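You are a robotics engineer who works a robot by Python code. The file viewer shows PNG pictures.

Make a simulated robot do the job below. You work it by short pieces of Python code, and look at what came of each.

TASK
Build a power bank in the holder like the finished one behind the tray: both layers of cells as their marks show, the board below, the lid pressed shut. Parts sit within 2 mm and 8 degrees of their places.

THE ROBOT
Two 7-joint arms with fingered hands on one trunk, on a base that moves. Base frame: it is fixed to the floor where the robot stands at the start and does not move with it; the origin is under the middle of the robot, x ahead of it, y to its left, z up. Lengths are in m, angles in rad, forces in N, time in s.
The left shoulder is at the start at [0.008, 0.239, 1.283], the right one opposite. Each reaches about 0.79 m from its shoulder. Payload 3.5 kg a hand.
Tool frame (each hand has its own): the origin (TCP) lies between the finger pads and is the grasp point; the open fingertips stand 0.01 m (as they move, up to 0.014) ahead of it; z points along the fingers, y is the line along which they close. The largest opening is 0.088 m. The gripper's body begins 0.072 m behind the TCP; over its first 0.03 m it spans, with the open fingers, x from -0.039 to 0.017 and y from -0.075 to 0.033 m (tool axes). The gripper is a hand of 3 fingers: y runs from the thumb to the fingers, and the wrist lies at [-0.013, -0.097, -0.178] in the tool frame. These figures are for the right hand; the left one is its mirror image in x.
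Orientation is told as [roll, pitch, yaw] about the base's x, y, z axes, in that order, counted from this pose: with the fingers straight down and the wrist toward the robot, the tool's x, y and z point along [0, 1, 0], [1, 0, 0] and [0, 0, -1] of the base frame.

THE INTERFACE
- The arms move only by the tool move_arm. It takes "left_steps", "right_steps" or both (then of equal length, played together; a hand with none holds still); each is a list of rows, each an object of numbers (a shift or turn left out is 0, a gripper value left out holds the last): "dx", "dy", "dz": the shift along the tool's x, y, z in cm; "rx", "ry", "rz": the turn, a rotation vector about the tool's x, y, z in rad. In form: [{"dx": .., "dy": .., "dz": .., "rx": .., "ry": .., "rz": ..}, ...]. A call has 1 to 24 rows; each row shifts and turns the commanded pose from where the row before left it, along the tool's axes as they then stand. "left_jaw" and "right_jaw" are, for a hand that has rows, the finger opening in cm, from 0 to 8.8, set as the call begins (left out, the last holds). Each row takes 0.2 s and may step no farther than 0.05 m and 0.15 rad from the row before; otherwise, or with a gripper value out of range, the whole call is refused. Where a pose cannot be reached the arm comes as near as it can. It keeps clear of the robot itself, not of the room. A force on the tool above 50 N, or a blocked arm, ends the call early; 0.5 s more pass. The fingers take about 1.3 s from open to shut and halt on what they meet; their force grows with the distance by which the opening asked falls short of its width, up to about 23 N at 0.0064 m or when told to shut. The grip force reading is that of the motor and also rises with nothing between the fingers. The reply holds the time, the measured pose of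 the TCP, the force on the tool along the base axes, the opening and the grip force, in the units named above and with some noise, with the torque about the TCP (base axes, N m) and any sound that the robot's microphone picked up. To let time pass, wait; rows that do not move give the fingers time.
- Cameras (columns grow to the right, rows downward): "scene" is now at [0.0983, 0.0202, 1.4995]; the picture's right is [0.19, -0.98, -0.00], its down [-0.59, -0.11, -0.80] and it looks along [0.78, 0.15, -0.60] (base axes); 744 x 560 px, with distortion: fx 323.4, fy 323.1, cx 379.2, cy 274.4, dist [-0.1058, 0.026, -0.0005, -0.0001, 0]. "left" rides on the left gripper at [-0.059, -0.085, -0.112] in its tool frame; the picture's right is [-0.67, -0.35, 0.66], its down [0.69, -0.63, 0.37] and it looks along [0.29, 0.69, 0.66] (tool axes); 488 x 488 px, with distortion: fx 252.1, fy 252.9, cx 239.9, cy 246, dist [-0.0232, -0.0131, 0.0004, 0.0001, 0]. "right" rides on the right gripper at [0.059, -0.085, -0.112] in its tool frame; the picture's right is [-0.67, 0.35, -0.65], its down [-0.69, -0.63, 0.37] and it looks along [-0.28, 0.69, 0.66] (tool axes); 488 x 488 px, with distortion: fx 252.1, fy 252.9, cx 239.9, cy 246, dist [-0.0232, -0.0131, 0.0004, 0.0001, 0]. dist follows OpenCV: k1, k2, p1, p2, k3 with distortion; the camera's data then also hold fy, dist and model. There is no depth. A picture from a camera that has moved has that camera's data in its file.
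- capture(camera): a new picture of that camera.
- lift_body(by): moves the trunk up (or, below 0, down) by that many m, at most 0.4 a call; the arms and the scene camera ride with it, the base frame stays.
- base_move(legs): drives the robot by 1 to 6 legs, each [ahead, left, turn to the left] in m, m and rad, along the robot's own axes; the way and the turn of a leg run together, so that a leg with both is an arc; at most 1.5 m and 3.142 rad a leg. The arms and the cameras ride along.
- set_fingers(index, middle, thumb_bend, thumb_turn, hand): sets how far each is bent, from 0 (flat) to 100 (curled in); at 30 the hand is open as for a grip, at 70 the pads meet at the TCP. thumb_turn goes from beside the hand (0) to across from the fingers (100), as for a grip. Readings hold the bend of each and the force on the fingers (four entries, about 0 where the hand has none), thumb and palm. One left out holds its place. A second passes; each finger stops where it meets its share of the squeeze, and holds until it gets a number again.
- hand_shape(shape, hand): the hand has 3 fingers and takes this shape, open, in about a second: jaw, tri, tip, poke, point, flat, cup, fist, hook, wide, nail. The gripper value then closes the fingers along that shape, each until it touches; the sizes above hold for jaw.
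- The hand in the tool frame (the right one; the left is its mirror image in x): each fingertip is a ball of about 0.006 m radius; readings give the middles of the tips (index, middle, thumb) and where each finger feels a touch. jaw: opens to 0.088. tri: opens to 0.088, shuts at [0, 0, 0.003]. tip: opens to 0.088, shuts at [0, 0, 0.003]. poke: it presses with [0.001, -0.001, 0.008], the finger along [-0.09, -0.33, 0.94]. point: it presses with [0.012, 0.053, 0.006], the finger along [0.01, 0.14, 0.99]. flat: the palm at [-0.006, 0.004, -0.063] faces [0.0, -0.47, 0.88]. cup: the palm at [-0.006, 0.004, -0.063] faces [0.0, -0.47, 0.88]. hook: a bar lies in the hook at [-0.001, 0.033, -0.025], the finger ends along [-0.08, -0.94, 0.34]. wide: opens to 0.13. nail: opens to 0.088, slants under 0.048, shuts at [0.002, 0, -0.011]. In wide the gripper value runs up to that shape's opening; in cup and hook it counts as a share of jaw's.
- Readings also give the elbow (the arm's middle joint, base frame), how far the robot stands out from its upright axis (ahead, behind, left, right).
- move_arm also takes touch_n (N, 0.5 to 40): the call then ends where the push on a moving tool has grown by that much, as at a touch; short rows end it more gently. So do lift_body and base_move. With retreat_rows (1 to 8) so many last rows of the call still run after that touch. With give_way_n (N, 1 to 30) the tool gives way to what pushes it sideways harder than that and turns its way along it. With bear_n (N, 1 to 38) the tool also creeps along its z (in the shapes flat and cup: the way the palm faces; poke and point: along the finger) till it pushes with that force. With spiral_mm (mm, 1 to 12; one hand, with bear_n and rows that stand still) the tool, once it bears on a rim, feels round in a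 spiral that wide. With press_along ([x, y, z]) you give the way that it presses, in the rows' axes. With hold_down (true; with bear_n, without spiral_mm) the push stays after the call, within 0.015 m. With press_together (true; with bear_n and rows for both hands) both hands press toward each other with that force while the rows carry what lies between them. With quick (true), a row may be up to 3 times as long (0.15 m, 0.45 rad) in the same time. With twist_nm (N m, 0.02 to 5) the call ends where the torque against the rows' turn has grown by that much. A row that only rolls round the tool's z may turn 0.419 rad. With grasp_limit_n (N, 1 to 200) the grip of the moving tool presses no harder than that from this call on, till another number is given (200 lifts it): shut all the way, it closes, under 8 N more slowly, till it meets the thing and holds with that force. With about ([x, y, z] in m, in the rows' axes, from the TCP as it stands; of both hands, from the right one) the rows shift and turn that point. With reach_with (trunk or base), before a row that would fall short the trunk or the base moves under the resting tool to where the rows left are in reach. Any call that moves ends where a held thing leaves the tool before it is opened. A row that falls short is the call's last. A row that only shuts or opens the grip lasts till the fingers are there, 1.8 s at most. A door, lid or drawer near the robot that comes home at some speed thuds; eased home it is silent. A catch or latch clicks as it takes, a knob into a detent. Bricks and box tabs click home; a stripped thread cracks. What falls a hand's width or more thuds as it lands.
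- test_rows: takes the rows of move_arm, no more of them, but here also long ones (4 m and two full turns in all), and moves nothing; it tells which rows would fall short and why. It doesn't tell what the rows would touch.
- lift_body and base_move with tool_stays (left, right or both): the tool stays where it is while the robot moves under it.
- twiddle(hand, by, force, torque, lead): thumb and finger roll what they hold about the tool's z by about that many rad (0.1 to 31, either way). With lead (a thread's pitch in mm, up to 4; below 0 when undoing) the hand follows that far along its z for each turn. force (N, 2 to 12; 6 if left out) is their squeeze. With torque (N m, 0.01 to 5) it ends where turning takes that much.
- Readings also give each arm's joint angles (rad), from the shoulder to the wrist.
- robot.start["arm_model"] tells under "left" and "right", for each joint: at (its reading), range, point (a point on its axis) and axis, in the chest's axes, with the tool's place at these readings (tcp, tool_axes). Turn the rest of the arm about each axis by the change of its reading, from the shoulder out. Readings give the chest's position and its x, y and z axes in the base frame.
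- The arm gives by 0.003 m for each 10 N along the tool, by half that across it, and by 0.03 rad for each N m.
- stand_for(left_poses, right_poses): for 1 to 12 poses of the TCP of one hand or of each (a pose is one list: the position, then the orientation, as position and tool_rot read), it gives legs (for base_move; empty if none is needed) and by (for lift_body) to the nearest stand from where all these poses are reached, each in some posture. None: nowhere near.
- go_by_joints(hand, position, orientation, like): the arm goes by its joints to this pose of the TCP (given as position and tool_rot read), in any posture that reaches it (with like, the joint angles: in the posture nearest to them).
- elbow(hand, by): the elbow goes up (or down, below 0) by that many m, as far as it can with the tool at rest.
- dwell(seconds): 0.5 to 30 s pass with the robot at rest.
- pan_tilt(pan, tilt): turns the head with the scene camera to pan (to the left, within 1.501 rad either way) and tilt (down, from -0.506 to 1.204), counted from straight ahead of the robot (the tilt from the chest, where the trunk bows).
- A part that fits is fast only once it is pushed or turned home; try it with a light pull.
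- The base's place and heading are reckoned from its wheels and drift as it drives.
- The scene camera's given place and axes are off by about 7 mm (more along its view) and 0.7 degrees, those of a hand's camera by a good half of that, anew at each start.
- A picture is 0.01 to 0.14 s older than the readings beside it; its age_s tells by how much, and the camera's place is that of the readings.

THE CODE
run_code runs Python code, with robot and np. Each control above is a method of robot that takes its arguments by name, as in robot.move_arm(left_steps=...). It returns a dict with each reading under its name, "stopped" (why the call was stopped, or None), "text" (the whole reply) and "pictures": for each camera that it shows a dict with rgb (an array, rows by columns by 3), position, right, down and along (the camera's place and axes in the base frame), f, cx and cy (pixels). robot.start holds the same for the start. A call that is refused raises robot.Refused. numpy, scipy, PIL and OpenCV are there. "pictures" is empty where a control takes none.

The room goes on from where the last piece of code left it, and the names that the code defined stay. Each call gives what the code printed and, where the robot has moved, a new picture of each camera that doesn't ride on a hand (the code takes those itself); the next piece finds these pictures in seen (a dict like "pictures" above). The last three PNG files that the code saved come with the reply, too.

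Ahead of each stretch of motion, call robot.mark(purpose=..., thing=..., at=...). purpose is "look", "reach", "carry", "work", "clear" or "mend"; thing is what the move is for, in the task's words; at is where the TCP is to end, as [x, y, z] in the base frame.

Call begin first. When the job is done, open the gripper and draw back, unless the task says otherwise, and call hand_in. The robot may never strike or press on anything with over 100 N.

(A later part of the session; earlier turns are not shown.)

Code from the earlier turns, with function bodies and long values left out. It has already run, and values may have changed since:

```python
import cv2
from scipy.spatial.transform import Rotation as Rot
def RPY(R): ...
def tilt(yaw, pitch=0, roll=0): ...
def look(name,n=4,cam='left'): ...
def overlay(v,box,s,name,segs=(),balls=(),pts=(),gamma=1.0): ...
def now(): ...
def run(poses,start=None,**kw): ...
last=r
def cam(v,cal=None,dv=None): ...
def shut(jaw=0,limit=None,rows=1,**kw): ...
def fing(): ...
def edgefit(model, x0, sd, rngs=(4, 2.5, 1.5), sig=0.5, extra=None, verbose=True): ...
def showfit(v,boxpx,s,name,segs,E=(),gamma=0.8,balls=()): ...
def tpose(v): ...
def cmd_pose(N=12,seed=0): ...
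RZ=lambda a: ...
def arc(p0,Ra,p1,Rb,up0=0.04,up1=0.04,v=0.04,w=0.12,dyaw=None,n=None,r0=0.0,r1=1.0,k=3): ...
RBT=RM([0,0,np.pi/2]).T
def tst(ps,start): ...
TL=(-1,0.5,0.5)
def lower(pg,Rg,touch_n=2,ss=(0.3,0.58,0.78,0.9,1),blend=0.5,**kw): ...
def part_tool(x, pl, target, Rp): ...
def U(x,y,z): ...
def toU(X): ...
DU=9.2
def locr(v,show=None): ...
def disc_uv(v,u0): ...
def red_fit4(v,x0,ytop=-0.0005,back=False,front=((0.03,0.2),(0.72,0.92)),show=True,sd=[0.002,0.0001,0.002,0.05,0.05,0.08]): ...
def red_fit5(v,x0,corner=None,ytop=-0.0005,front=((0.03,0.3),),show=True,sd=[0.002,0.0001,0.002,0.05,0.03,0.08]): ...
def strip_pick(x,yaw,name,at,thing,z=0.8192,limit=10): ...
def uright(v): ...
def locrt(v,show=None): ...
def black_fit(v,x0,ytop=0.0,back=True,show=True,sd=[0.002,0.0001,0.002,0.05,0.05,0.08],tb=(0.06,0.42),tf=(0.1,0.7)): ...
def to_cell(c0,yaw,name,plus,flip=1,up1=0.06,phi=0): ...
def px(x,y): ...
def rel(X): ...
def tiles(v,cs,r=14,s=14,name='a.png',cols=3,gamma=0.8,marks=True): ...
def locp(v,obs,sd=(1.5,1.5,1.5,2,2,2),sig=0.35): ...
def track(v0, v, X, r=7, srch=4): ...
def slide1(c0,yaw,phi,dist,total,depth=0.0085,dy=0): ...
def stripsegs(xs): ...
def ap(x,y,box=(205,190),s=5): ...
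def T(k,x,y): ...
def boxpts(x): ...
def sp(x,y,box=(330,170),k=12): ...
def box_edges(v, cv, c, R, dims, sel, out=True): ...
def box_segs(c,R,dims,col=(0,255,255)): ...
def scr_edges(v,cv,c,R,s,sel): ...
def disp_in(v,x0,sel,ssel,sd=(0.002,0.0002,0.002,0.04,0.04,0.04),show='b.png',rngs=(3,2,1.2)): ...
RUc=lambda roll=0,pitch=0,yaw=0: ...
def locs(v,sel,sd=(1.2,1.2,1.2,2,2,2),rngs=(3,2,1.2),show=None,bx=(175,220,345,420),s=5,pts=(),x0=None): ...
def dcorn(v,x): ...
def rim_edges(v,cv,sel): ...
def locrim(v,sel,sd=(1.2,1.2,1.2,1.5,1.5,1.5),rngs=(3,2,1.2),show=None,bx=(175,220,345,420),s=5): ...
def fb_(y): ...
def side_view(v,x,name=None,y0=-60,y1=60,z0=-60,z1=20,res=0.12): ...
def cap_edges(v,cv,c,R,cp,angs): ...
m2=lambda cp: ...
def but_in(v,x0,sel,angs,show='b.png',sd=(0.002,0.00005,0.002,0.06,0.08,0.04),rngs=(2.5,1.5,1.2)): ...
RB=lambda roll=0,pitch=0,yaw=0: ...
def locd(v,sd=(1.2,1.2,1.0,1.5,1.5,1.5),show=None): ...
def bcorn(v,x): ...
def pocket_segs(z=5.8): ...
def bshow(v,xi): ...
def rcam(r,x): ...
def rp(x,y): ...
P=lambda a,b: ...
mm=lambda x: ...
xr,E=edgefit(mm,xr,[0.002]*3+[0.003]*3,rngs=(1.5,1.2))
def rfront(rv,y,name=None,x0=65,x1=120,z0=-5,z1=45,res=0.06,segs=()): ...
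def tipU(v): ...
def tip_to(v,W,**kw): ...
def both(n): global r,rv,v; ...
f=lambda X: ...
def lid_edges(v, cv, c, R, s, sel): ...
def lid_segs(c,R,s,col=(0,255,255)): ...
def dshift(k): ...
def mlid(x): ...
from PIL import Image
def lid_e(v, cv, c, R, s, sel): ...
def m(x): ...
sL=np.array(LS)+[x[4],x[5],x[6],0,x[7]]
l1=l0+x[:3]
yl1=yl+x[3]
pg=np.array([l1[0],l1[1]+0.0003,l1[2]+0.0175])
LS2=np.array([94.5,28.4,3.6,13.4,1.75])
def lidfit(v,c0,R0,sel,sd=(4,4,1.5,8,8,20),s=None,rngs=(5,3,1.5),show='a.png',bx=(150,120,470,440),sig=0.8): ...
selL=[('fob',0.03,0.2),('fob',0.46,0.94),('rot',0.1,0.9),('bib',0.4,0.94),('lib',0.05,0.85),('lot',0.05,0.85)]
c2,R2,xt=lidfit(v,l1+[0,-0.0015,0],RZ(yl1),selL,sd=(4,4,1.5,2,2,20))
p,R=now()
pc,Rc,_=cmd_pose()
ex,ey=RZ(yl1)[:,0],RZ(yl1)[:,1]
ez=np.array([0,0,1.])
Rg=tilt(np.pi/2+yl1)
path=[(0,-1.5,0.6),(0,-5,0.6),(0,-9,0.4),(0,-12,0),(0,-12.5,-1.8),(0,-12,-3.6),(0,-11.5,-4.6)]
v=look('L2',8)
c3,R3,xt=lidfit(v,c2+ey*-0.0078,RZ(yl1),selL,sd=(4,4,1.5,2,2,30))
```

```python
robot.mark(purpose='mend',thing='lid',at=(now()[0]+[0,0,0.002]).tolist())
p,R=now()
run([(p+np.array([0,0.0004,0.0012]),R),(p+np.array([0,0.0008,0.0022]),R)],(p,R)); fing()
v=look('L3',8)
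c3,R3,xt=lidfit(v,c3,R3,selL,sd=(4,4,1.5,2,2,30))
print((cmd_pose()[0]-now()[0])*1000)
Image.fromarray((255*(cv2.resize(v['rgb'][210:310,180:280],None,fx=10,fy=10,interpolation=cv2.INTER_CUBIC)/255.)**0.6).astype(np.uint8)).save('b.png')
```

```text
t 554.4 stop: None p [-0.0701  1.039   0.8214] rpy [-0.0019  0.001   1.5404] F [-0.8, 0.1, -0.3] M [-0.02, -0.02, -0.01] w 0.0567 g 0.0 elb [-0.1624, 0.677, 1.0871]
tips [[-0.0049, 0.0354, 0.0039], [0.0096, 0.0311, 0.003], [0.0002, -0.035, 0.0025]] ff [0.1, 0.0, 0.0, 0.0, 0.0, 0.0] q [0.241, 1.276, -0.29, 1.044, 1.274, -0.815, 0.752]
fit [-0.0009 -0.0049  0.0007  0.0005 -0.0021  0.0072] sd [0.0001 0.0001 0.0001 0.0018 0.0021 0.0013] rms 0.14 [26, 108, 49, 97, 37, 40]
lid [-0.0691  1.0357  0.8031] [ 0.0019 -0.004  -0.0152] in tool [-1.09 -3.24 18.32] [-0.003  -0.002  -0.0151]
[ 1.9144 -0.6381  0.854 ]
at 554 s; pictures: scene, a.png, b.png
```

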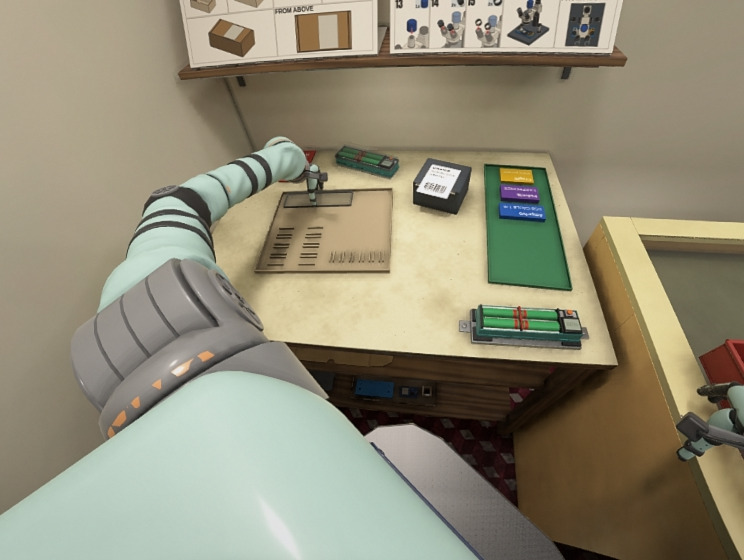

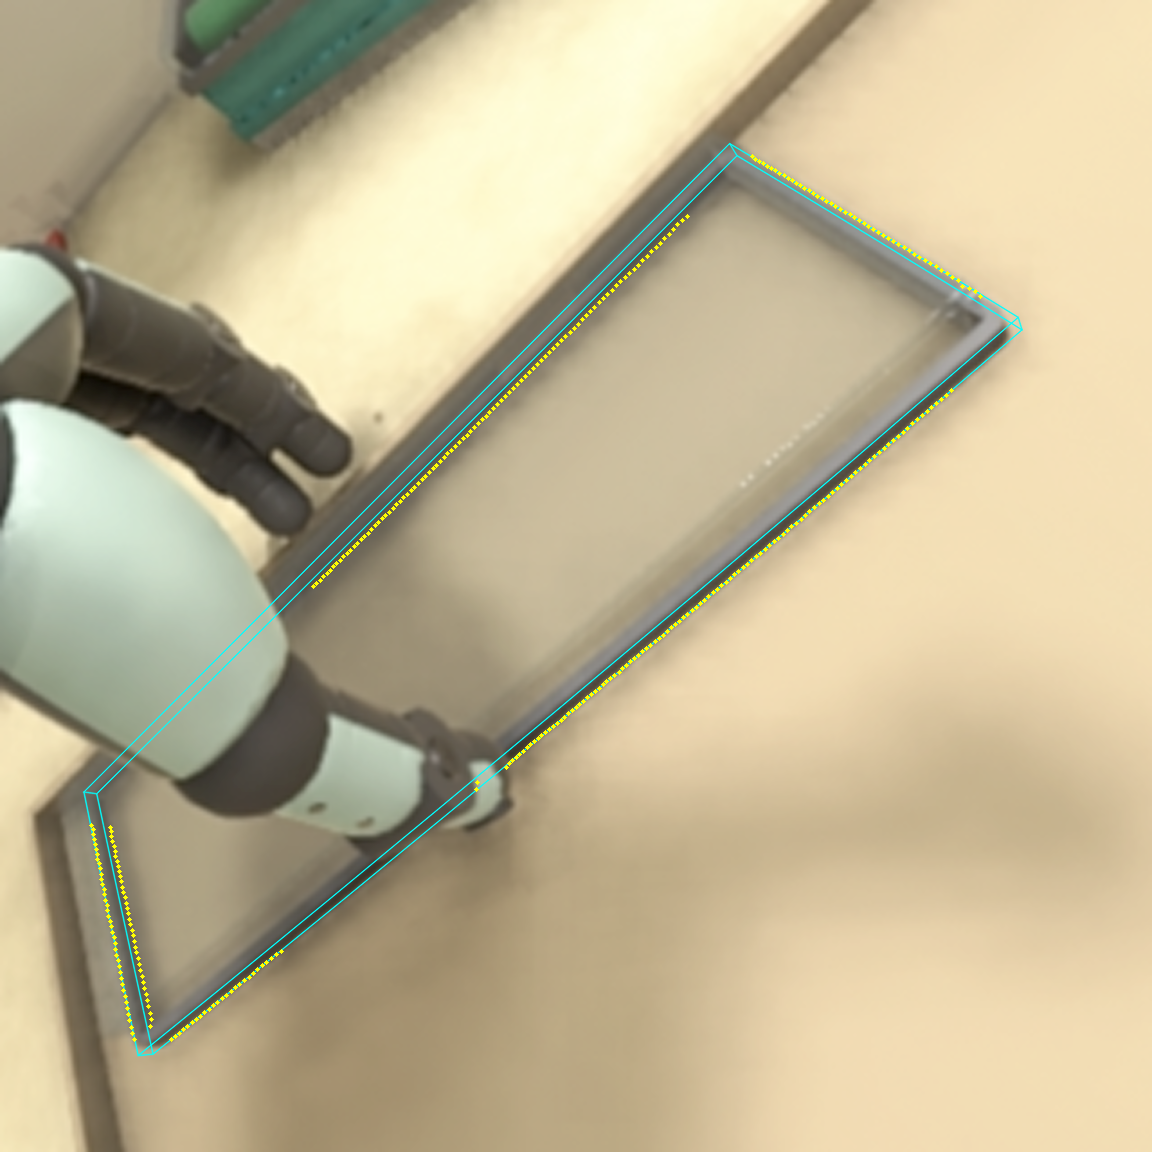

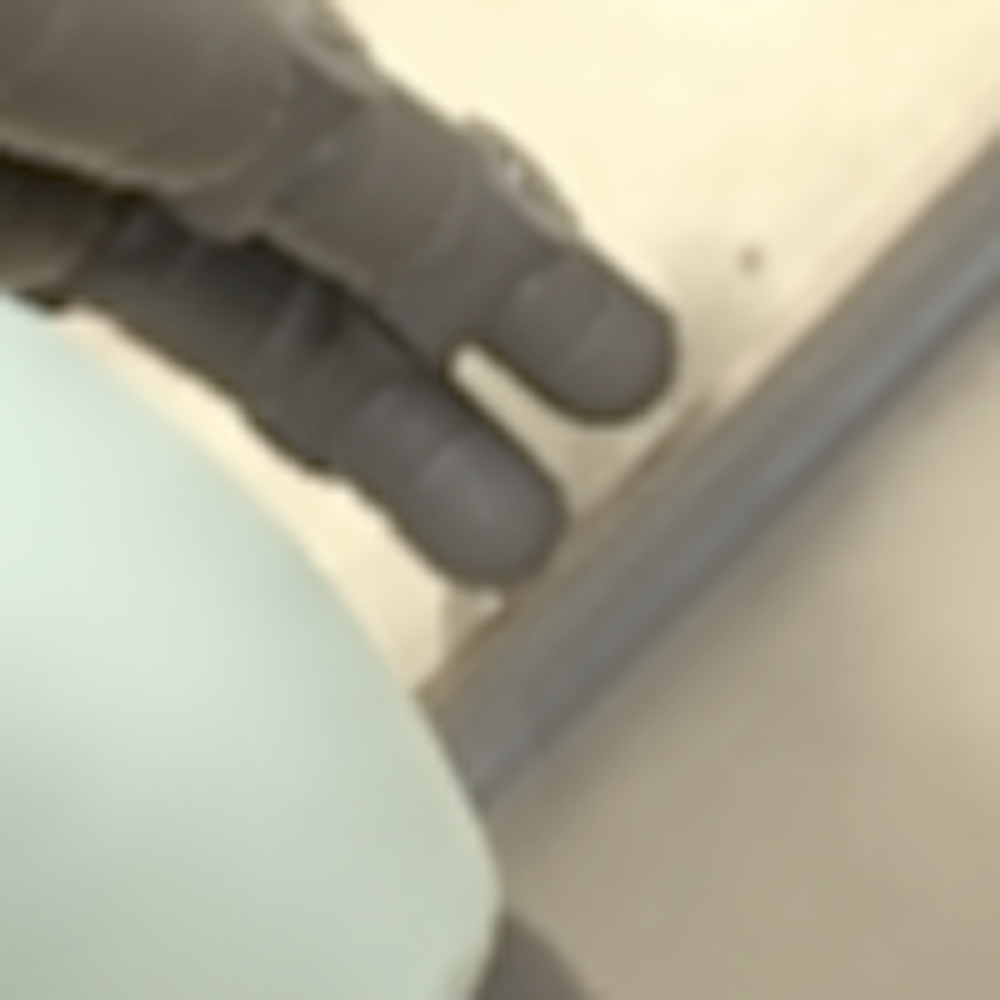

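```python
p,R=now()
ex,ey=R3[:,0]*[1,1,0],R3[:,1]*[1,1,0]
path=[(0.5,-2.5,0.3,0.1),(1,-6.5,0.4,0.4),(1.2,-10.5,0.4,0.7),(1.2,-13.5,0.3,1),(1.2,-14.5,-1.2,1),(1.2,-14.3,-3.6,1),(1.2,-13.8,-5.6,1)]
robot.mark(purpose='reach',thing='lid',at=(p+(ey*-13.8+ez*-5.6)*1e-3).tolist())
run([(p+(ex*a+ey*b+ez*c_)*1e-3,RZ(0.04*s)@R) for a,b,c_,s in path],(p,R),touch_n=1.5); fing()
v=look('L4',8)
c4,R4,xt=lidfit(v,c3+ey*-0.0112,RZ(0.03)@R3,selL,sd=(4,4,1.5,2,2,30))
print((cmd_pose()[0]-now()[0])*1000)
```

```text
t 556.1 stop: None p [-0.0719  1.026   0.8147] rpy [0.0012 0.0015 1.5797] F [-0.6, -0.2, -0.1] M [0.01, 0.0, 0.0] w 0.0588 g 0.1 elb [-0.1736, 0.6698, 1.0886]
tips [[-0.0049, 0.0354, 0.0039], [0.0097, 0.0349, 0.0025], [0.0002, -0.035, 0.0025]] ff [0.0, 0.0, 0.0, 0.0, 0.0, 0.0] q [0.18, 1.292, -0.284, 1.134, 1.199, -0.826, 0.908]
fit [-0.0025  0.0033 -0.0011  0.0003  0.0001 -0.0301] sd [0.0001 0.0001 0.0001 0.0017 0.0016 0.0012] rms 0.12 [25, 103, 48, 95, 33, 39]
lid [-0.0718  1.0278  0.802 ] [ 0.0023 -0.0038 -0.0153] in tool [-0.15  1.82 12.65] [-0.0038 -0.0051  0.0242]
[ 4.3048 -1.4392  1.7086]
at 556 s; pictures: scene, a.png
```

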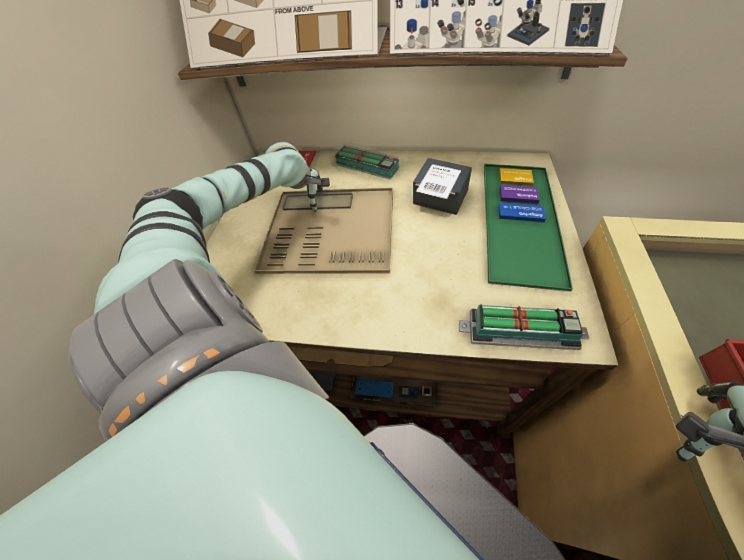

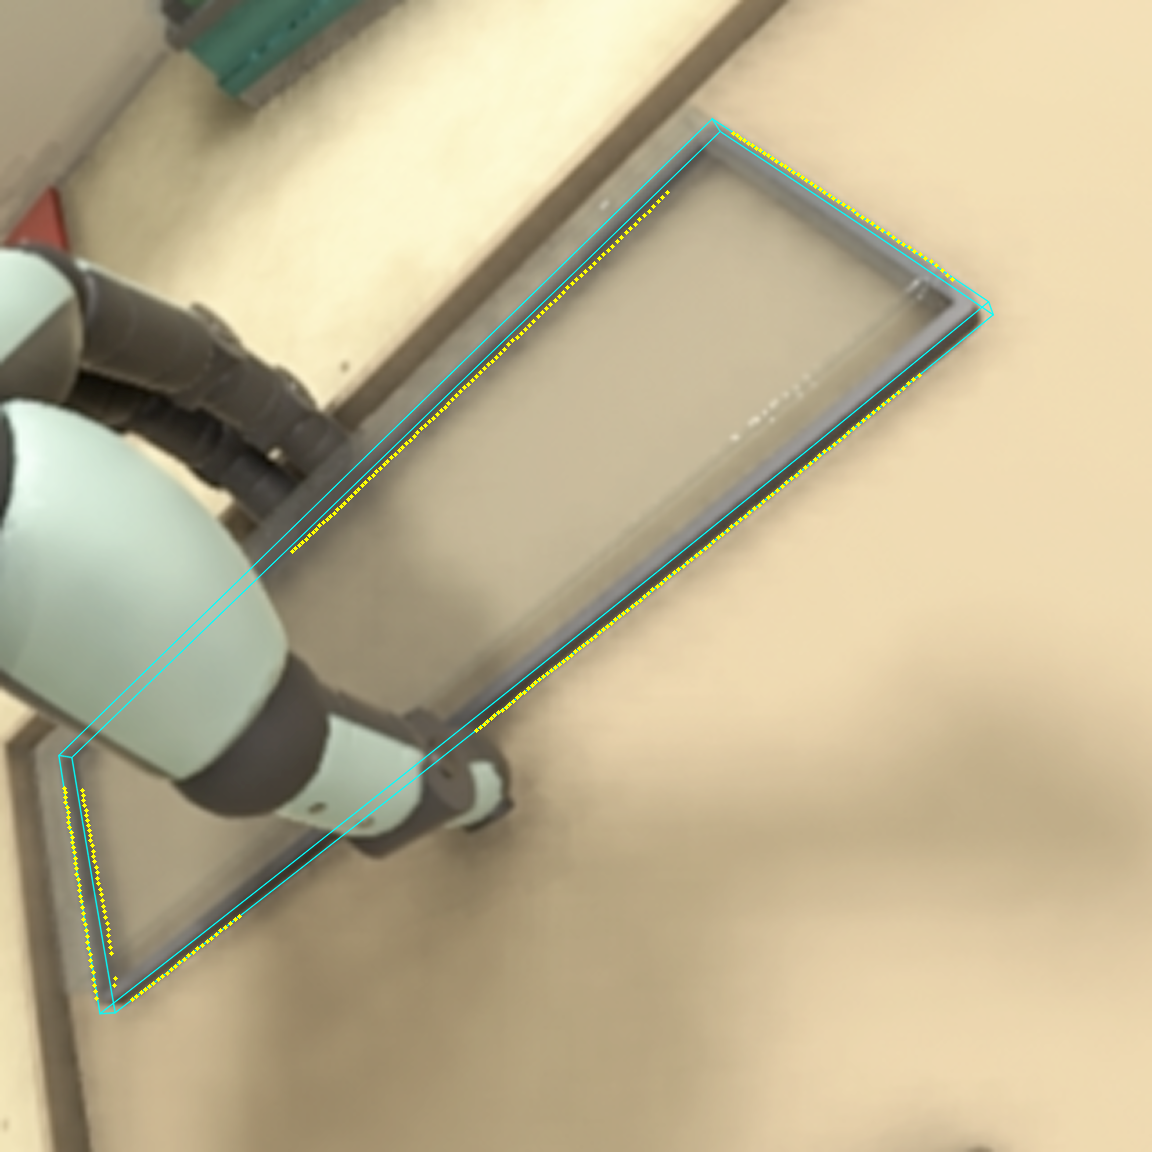

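```python
robot.mark(purpose='reach',thing='lid',at=now()[0].tolist())
shut(0,limit=11,rows=1); fing()
v=look('L5',8)
c5,R5,xt=lidfit(v,c4+ey*-0.0018,RZ(0.015)@R4,selL,sd=(4,4,1.5,8,8,30))
print((cmd_pose()[0]-now()[0])*1000)
```

```text
t 557.2 stop: None p [-0.0718  1.026   0.8148] rpy [0.0007 0.0013 1.58  ] F [-0.1, -0.2, 0.0] M [-0.03, -0.02, -0.02] w 0.0476 g 10.6 elb [-0.1736, 0.6698, 1.0886]
   > left_mean force: [-0.03, 0.11, 0.12]
   > left_touch: [[-0.0053, 0.0251, 0.0036], [0.0104, 0.0253, 0.0029], [0.0005, -0.0268, 0.0031]]
tips [[-0.0052, 0.0292, 0.0028], [0.01, 0.0297, 0.0025], [-0.0006, -0.0307, 0.003]] ff [4.2, 2.9, 0.1, 0.0, 7.1, 0.0] q [0.18, 1.292, -0.284, 1.134, 1.197, -0.826, 0.908]
fit [ 0.0003 -0.0017  0.0002  0.0026 -0.0014  0.0013] sd [0.0001 0.0001 0.0002 0.0036 0.0033 0.0018] rms 0.17 [25, 106, 50, 87, 36, 40]
lid [-0.0715  1.0243  0.8023] [ 0.005  -0.0052  0.001 ] in tool [-0.26 -1.71 12.51] [-0.0062 -0.0059  0.0081]
[ 3.8696 -1.5491  1.8038]
at 557 s; pictures: scene, a.png
```

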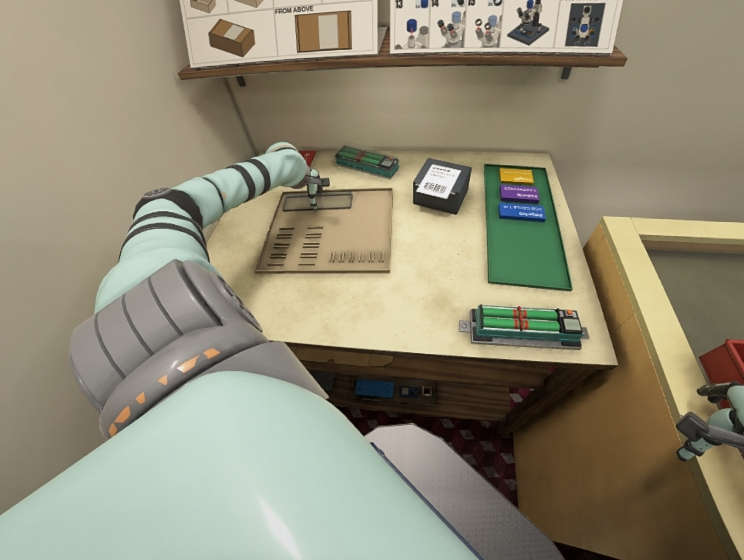

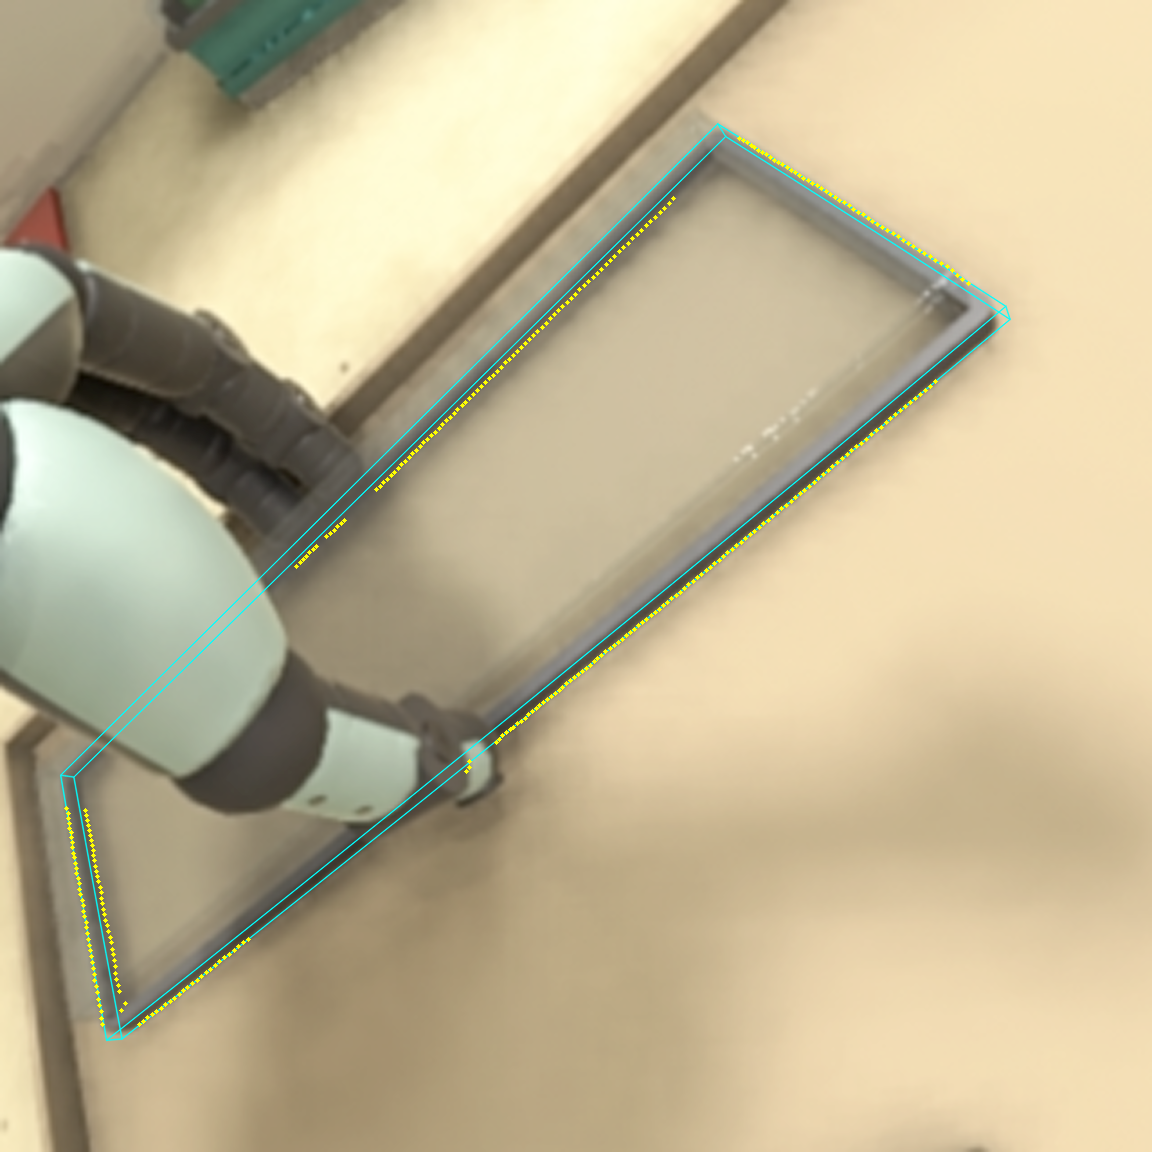

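```python
xL=xt.copy(); xL[1]=-0.0012
pt,Rt=part_tool(xL,(0,0,0),U(17.4,-2,30),RUc(roll=0.10)); print(pt,RPY(Rt),U(17.4,0,17.8))
p,R=now(); pc,Rc,e=cmd_pose(); print(pc,e)
p0=pc
a=p0+[0,0,0.016]
ps=[(p0+[0,0,0.005],Rc),(a,Rc)]+arc(a,Rc,pt,Rt,up0=0.07,up1=0.07,v=0.04,n=21,k=3)
print(len(ps),tst(ps,(pc,Rc)))
for q in ps: print(q[0].round(3),end=' ')
```

```text
[0.3917 0.6398 0.8746] [ 0.0051 -0.0938  1.496 ] [0.3921 0.6418 0.8498]
[-0.0679  1.0245  0.8166] 0.341170924783042
23 (np.float64(0.007), np.float64(3.49), 'every row is in reach')
[-0.068  1.024  0.822] [-0.068  1.024  0.833] [-0.066  1.023  0.841] [-0.056  1.014  0.852] [-0.038  0.999  0.863] [-0.012  0.978  0.873] [0.014 0.956 0.881] [0.04  0.934 0.888] [0.067 0.912 0.893] [0.093 0.89  0.898] [0.12  0.868 0.901] [0.146 0.845 0.905] [0.173 0.823 0.907] [0.2   0.801 0.909] [0.226 0.778 0.91 ] [0.253 0.756 0.911] [0.28  0.734 0.91 ] [0.306 0.711 0.909] [0.333 0.689 0.906] [0.359 0.667 0.9  ] [0.379 0.651 0.892] [0.389 0.642 0.883] [0.392 0.64  0.875]
at 557 s; pictures: scene
```

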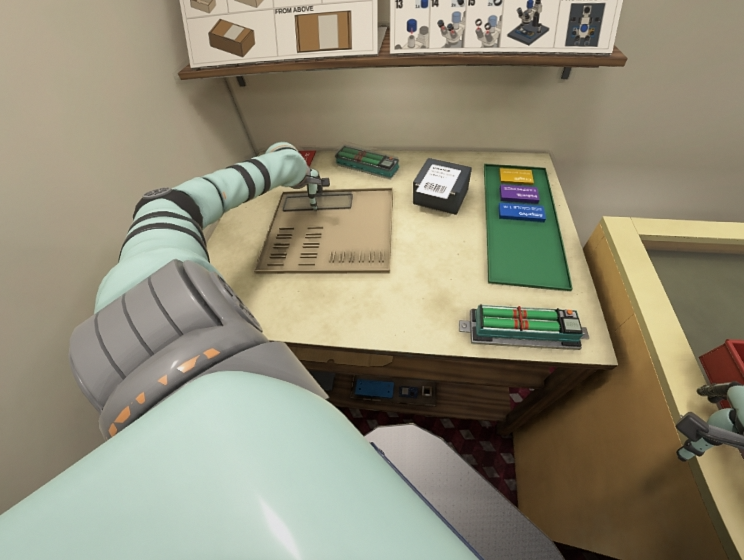

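```python
robot.mark(purpose='carry',thing='lid',at=part_tool(xL,(0,0,0),U(17.4,0,6.1),RUc())[0].tolist())
run(ps,(pc,Rc)); fing()
v=look('L6',8); r=look('L6r',8,'right'); rv=rcam(r,xr)
print((cmd_pose()[0]-now()[0])*1000)
p,R=tpose(v); cl=p+R@xt[:3]; Rl=R@Rot.from_rotvec(xt[3:]).as_matrix()@RBT; print(toU(cl))
rim=[(U(-75.15,-26.15,DU),U(109.95,-26.15,DU),(255,0,0)),(U(-75.15,26.15,DU),U(109.95,26.15,DU),(255,0,0)),(U(109.95,-26.15,DU),U(109.95,26.15,DU),(255,0,0)),(U(-75.15,-26.15,DU),U(-75.15,26.15,DU),(255,0,0))]
overlay(v,(140,120,470,450),3.6,'a.png',segs=lid_segs(cl,Rl,LS2)[:12]+rim,gamma=0.7)
overlay(v,(140,120,470,450),3.6,'b.png',gamma=0.7)
Image.fromarray(cv2.resize(r['rgb'],None,fx=2.4,fy=2.4,interpolation=cv2.INTER_CUBIC)).save('c.png')
```

```text
t 563.6 stop: None p [0.3916 0.6415 0.8722] rpy [ 0.0075 -0.0943  1.5004] F [0.8, -0.3, -0.3] M [-0.02, -0.02, 0.02] w 0.0458 g 11.1 elb [0.1189, 0.5193, 0.9097]
   > left_touch: [[-0.0054, 0.0248, 0.0035], [0.0095, 0.0249, 0.0034], [-0.0003, -0.0277, 0.0019]]
tips [[-0.005, 0.0278, 0.0029], [0.0103, 0.0289, 0.003], [0.0004, -0.0302, 0.0022]] ff [6.5, 3.9, 0.0, 0.0, 10.5, 0.0] q [0.506, 0.007, -0.553, 1.864, 0.471, -2.548, 2.121]
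[ 1.8859 -0.1257  1.4847]
[17.0757 -0.8302 27.5734]
at 564 s; pictures: scene, a.png, b.png, c.png
```

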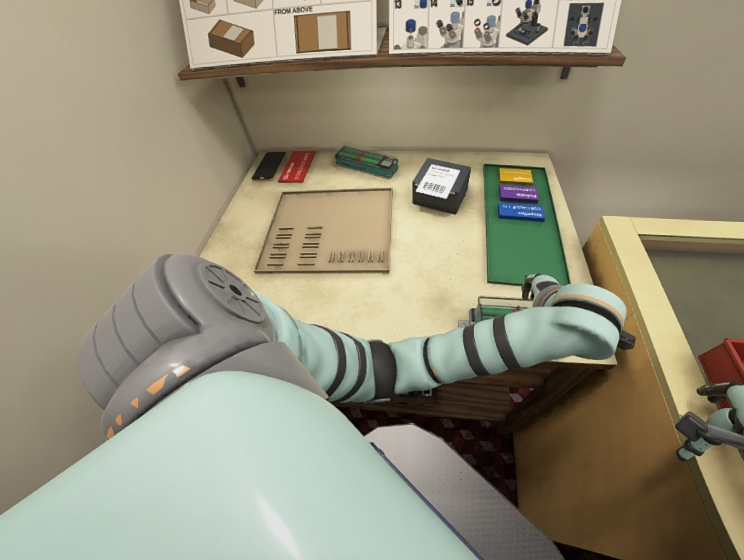

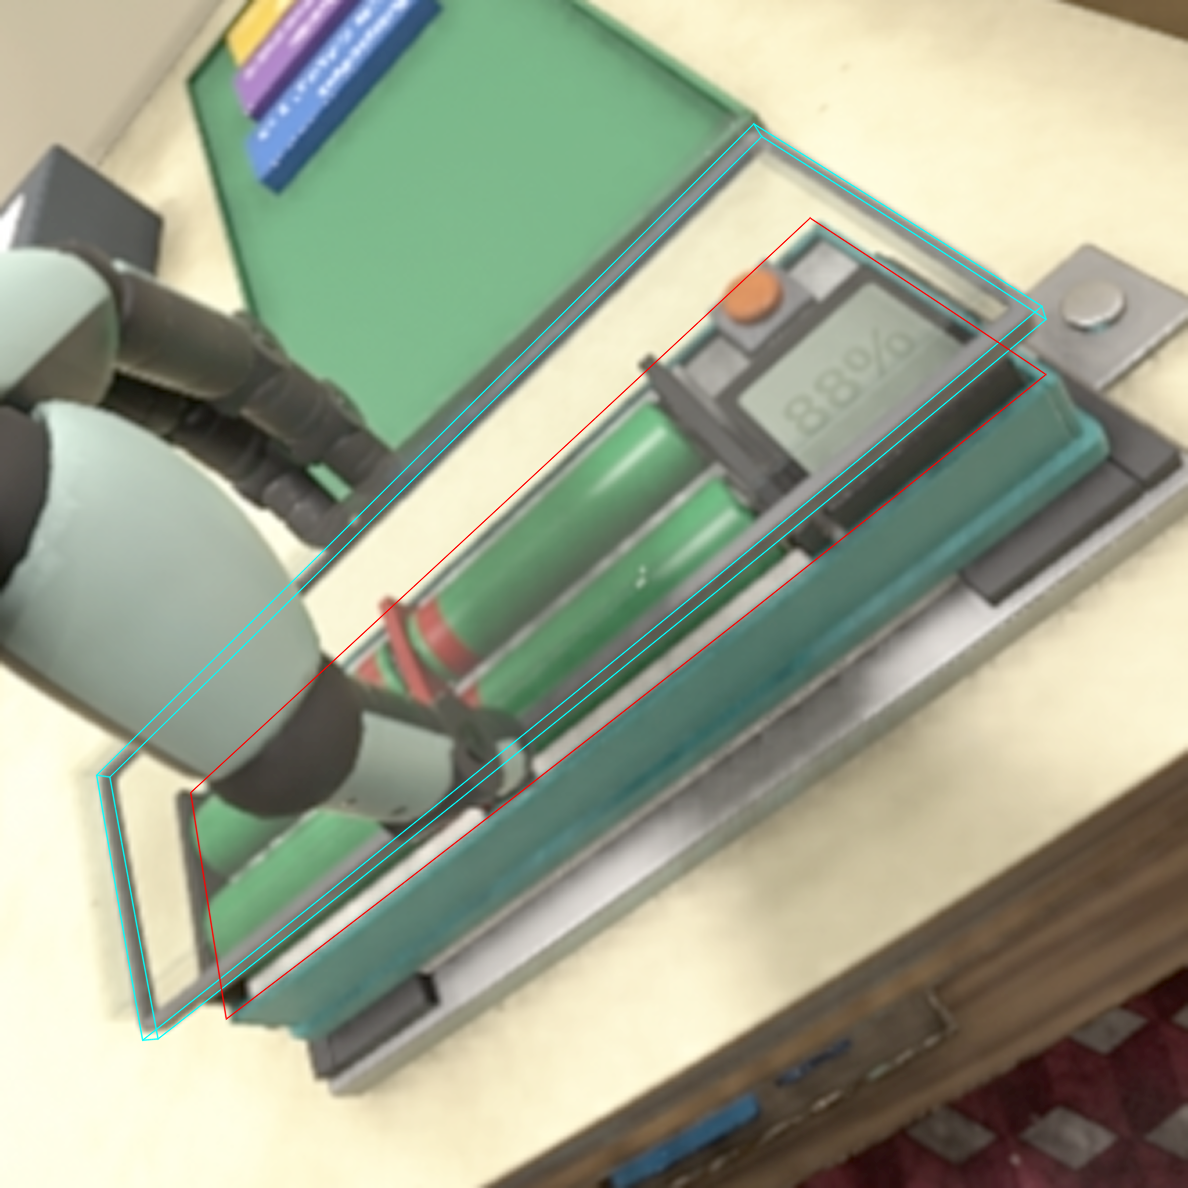

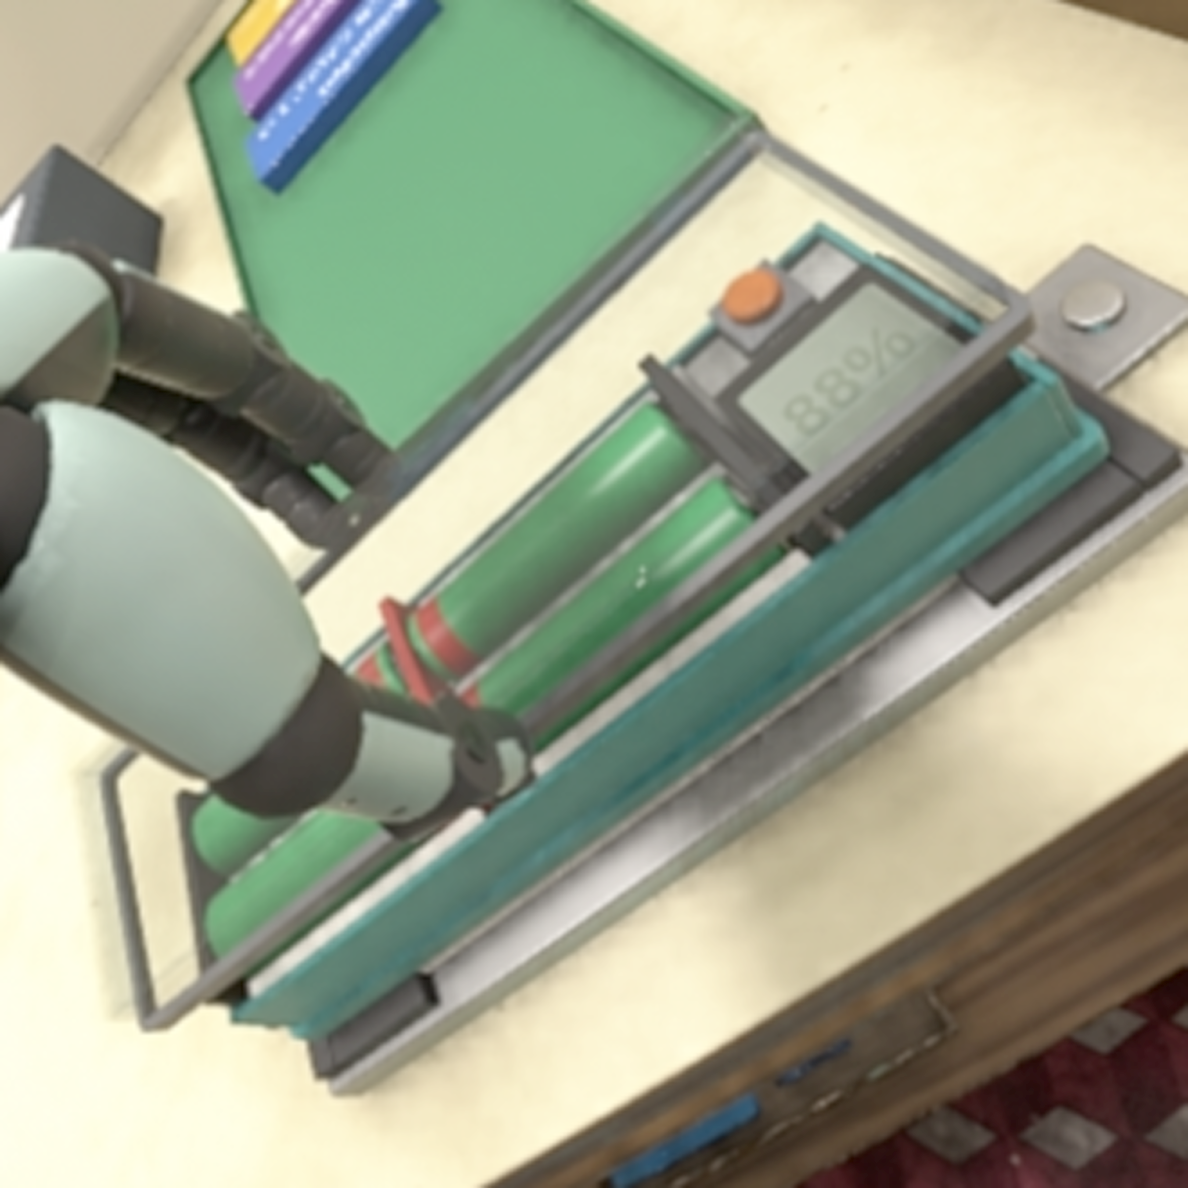

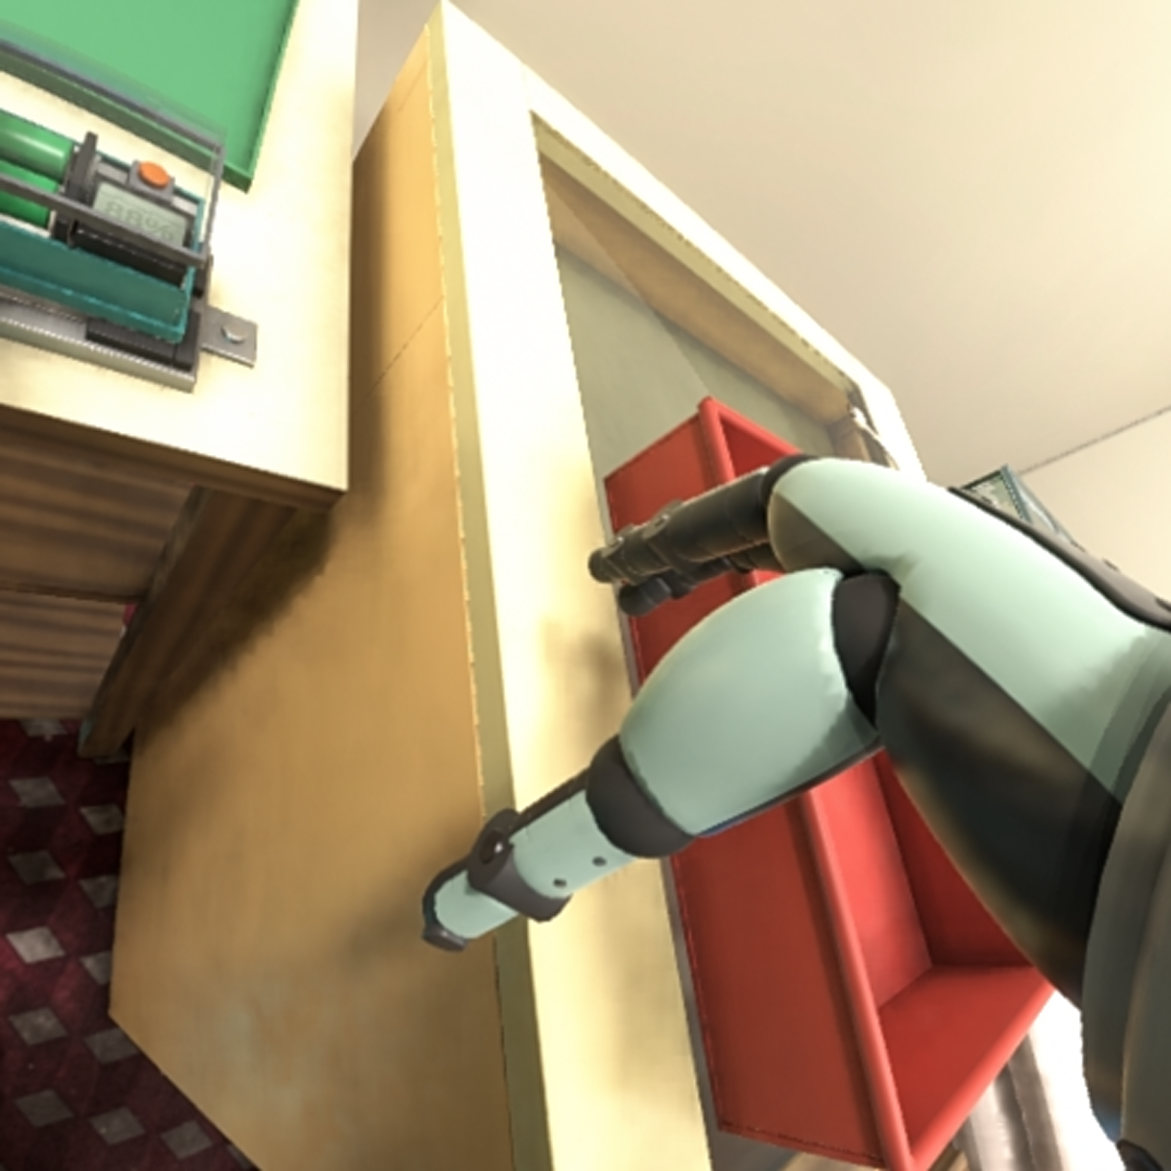

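```python
print([ (j['range']) for j in robot.start['arm_model']['left']['joints']] if 'joints' in robot.start['arm_model']['left'] else robot.start['arm_model']['left'].keys())
print(xr,rv['position'],toU(rv['position']),toU(cam(v)['position']),TL)
overlay(rv,(0,10,120,170),8,'a.png',segs=lid_segs(cl,Rl,LS2)[:12]+rim,gamma=0.7)
overlay(rv,(0,10,120,170),8,'b.png',gamma=0.7)
overlay(v,(300,140,470,290),7,'c.png',gamma=0.8)
```

```text
dict_keys(['at', 'range', 'point', 'axis', 'slides', 'tcp', 'tool_axes'])
[-0.0003  0.0007 -0.0075 -0.0031 -0.0038  0.0005] [0.4453 0.4194 1.0319] [  88.8332 -217.173   199.8551] [ 76.5199 -99.9406 145.2037] (-1, 0.5, 0.5)
at 564 s; pictures: a.png, b.png, c.png
```

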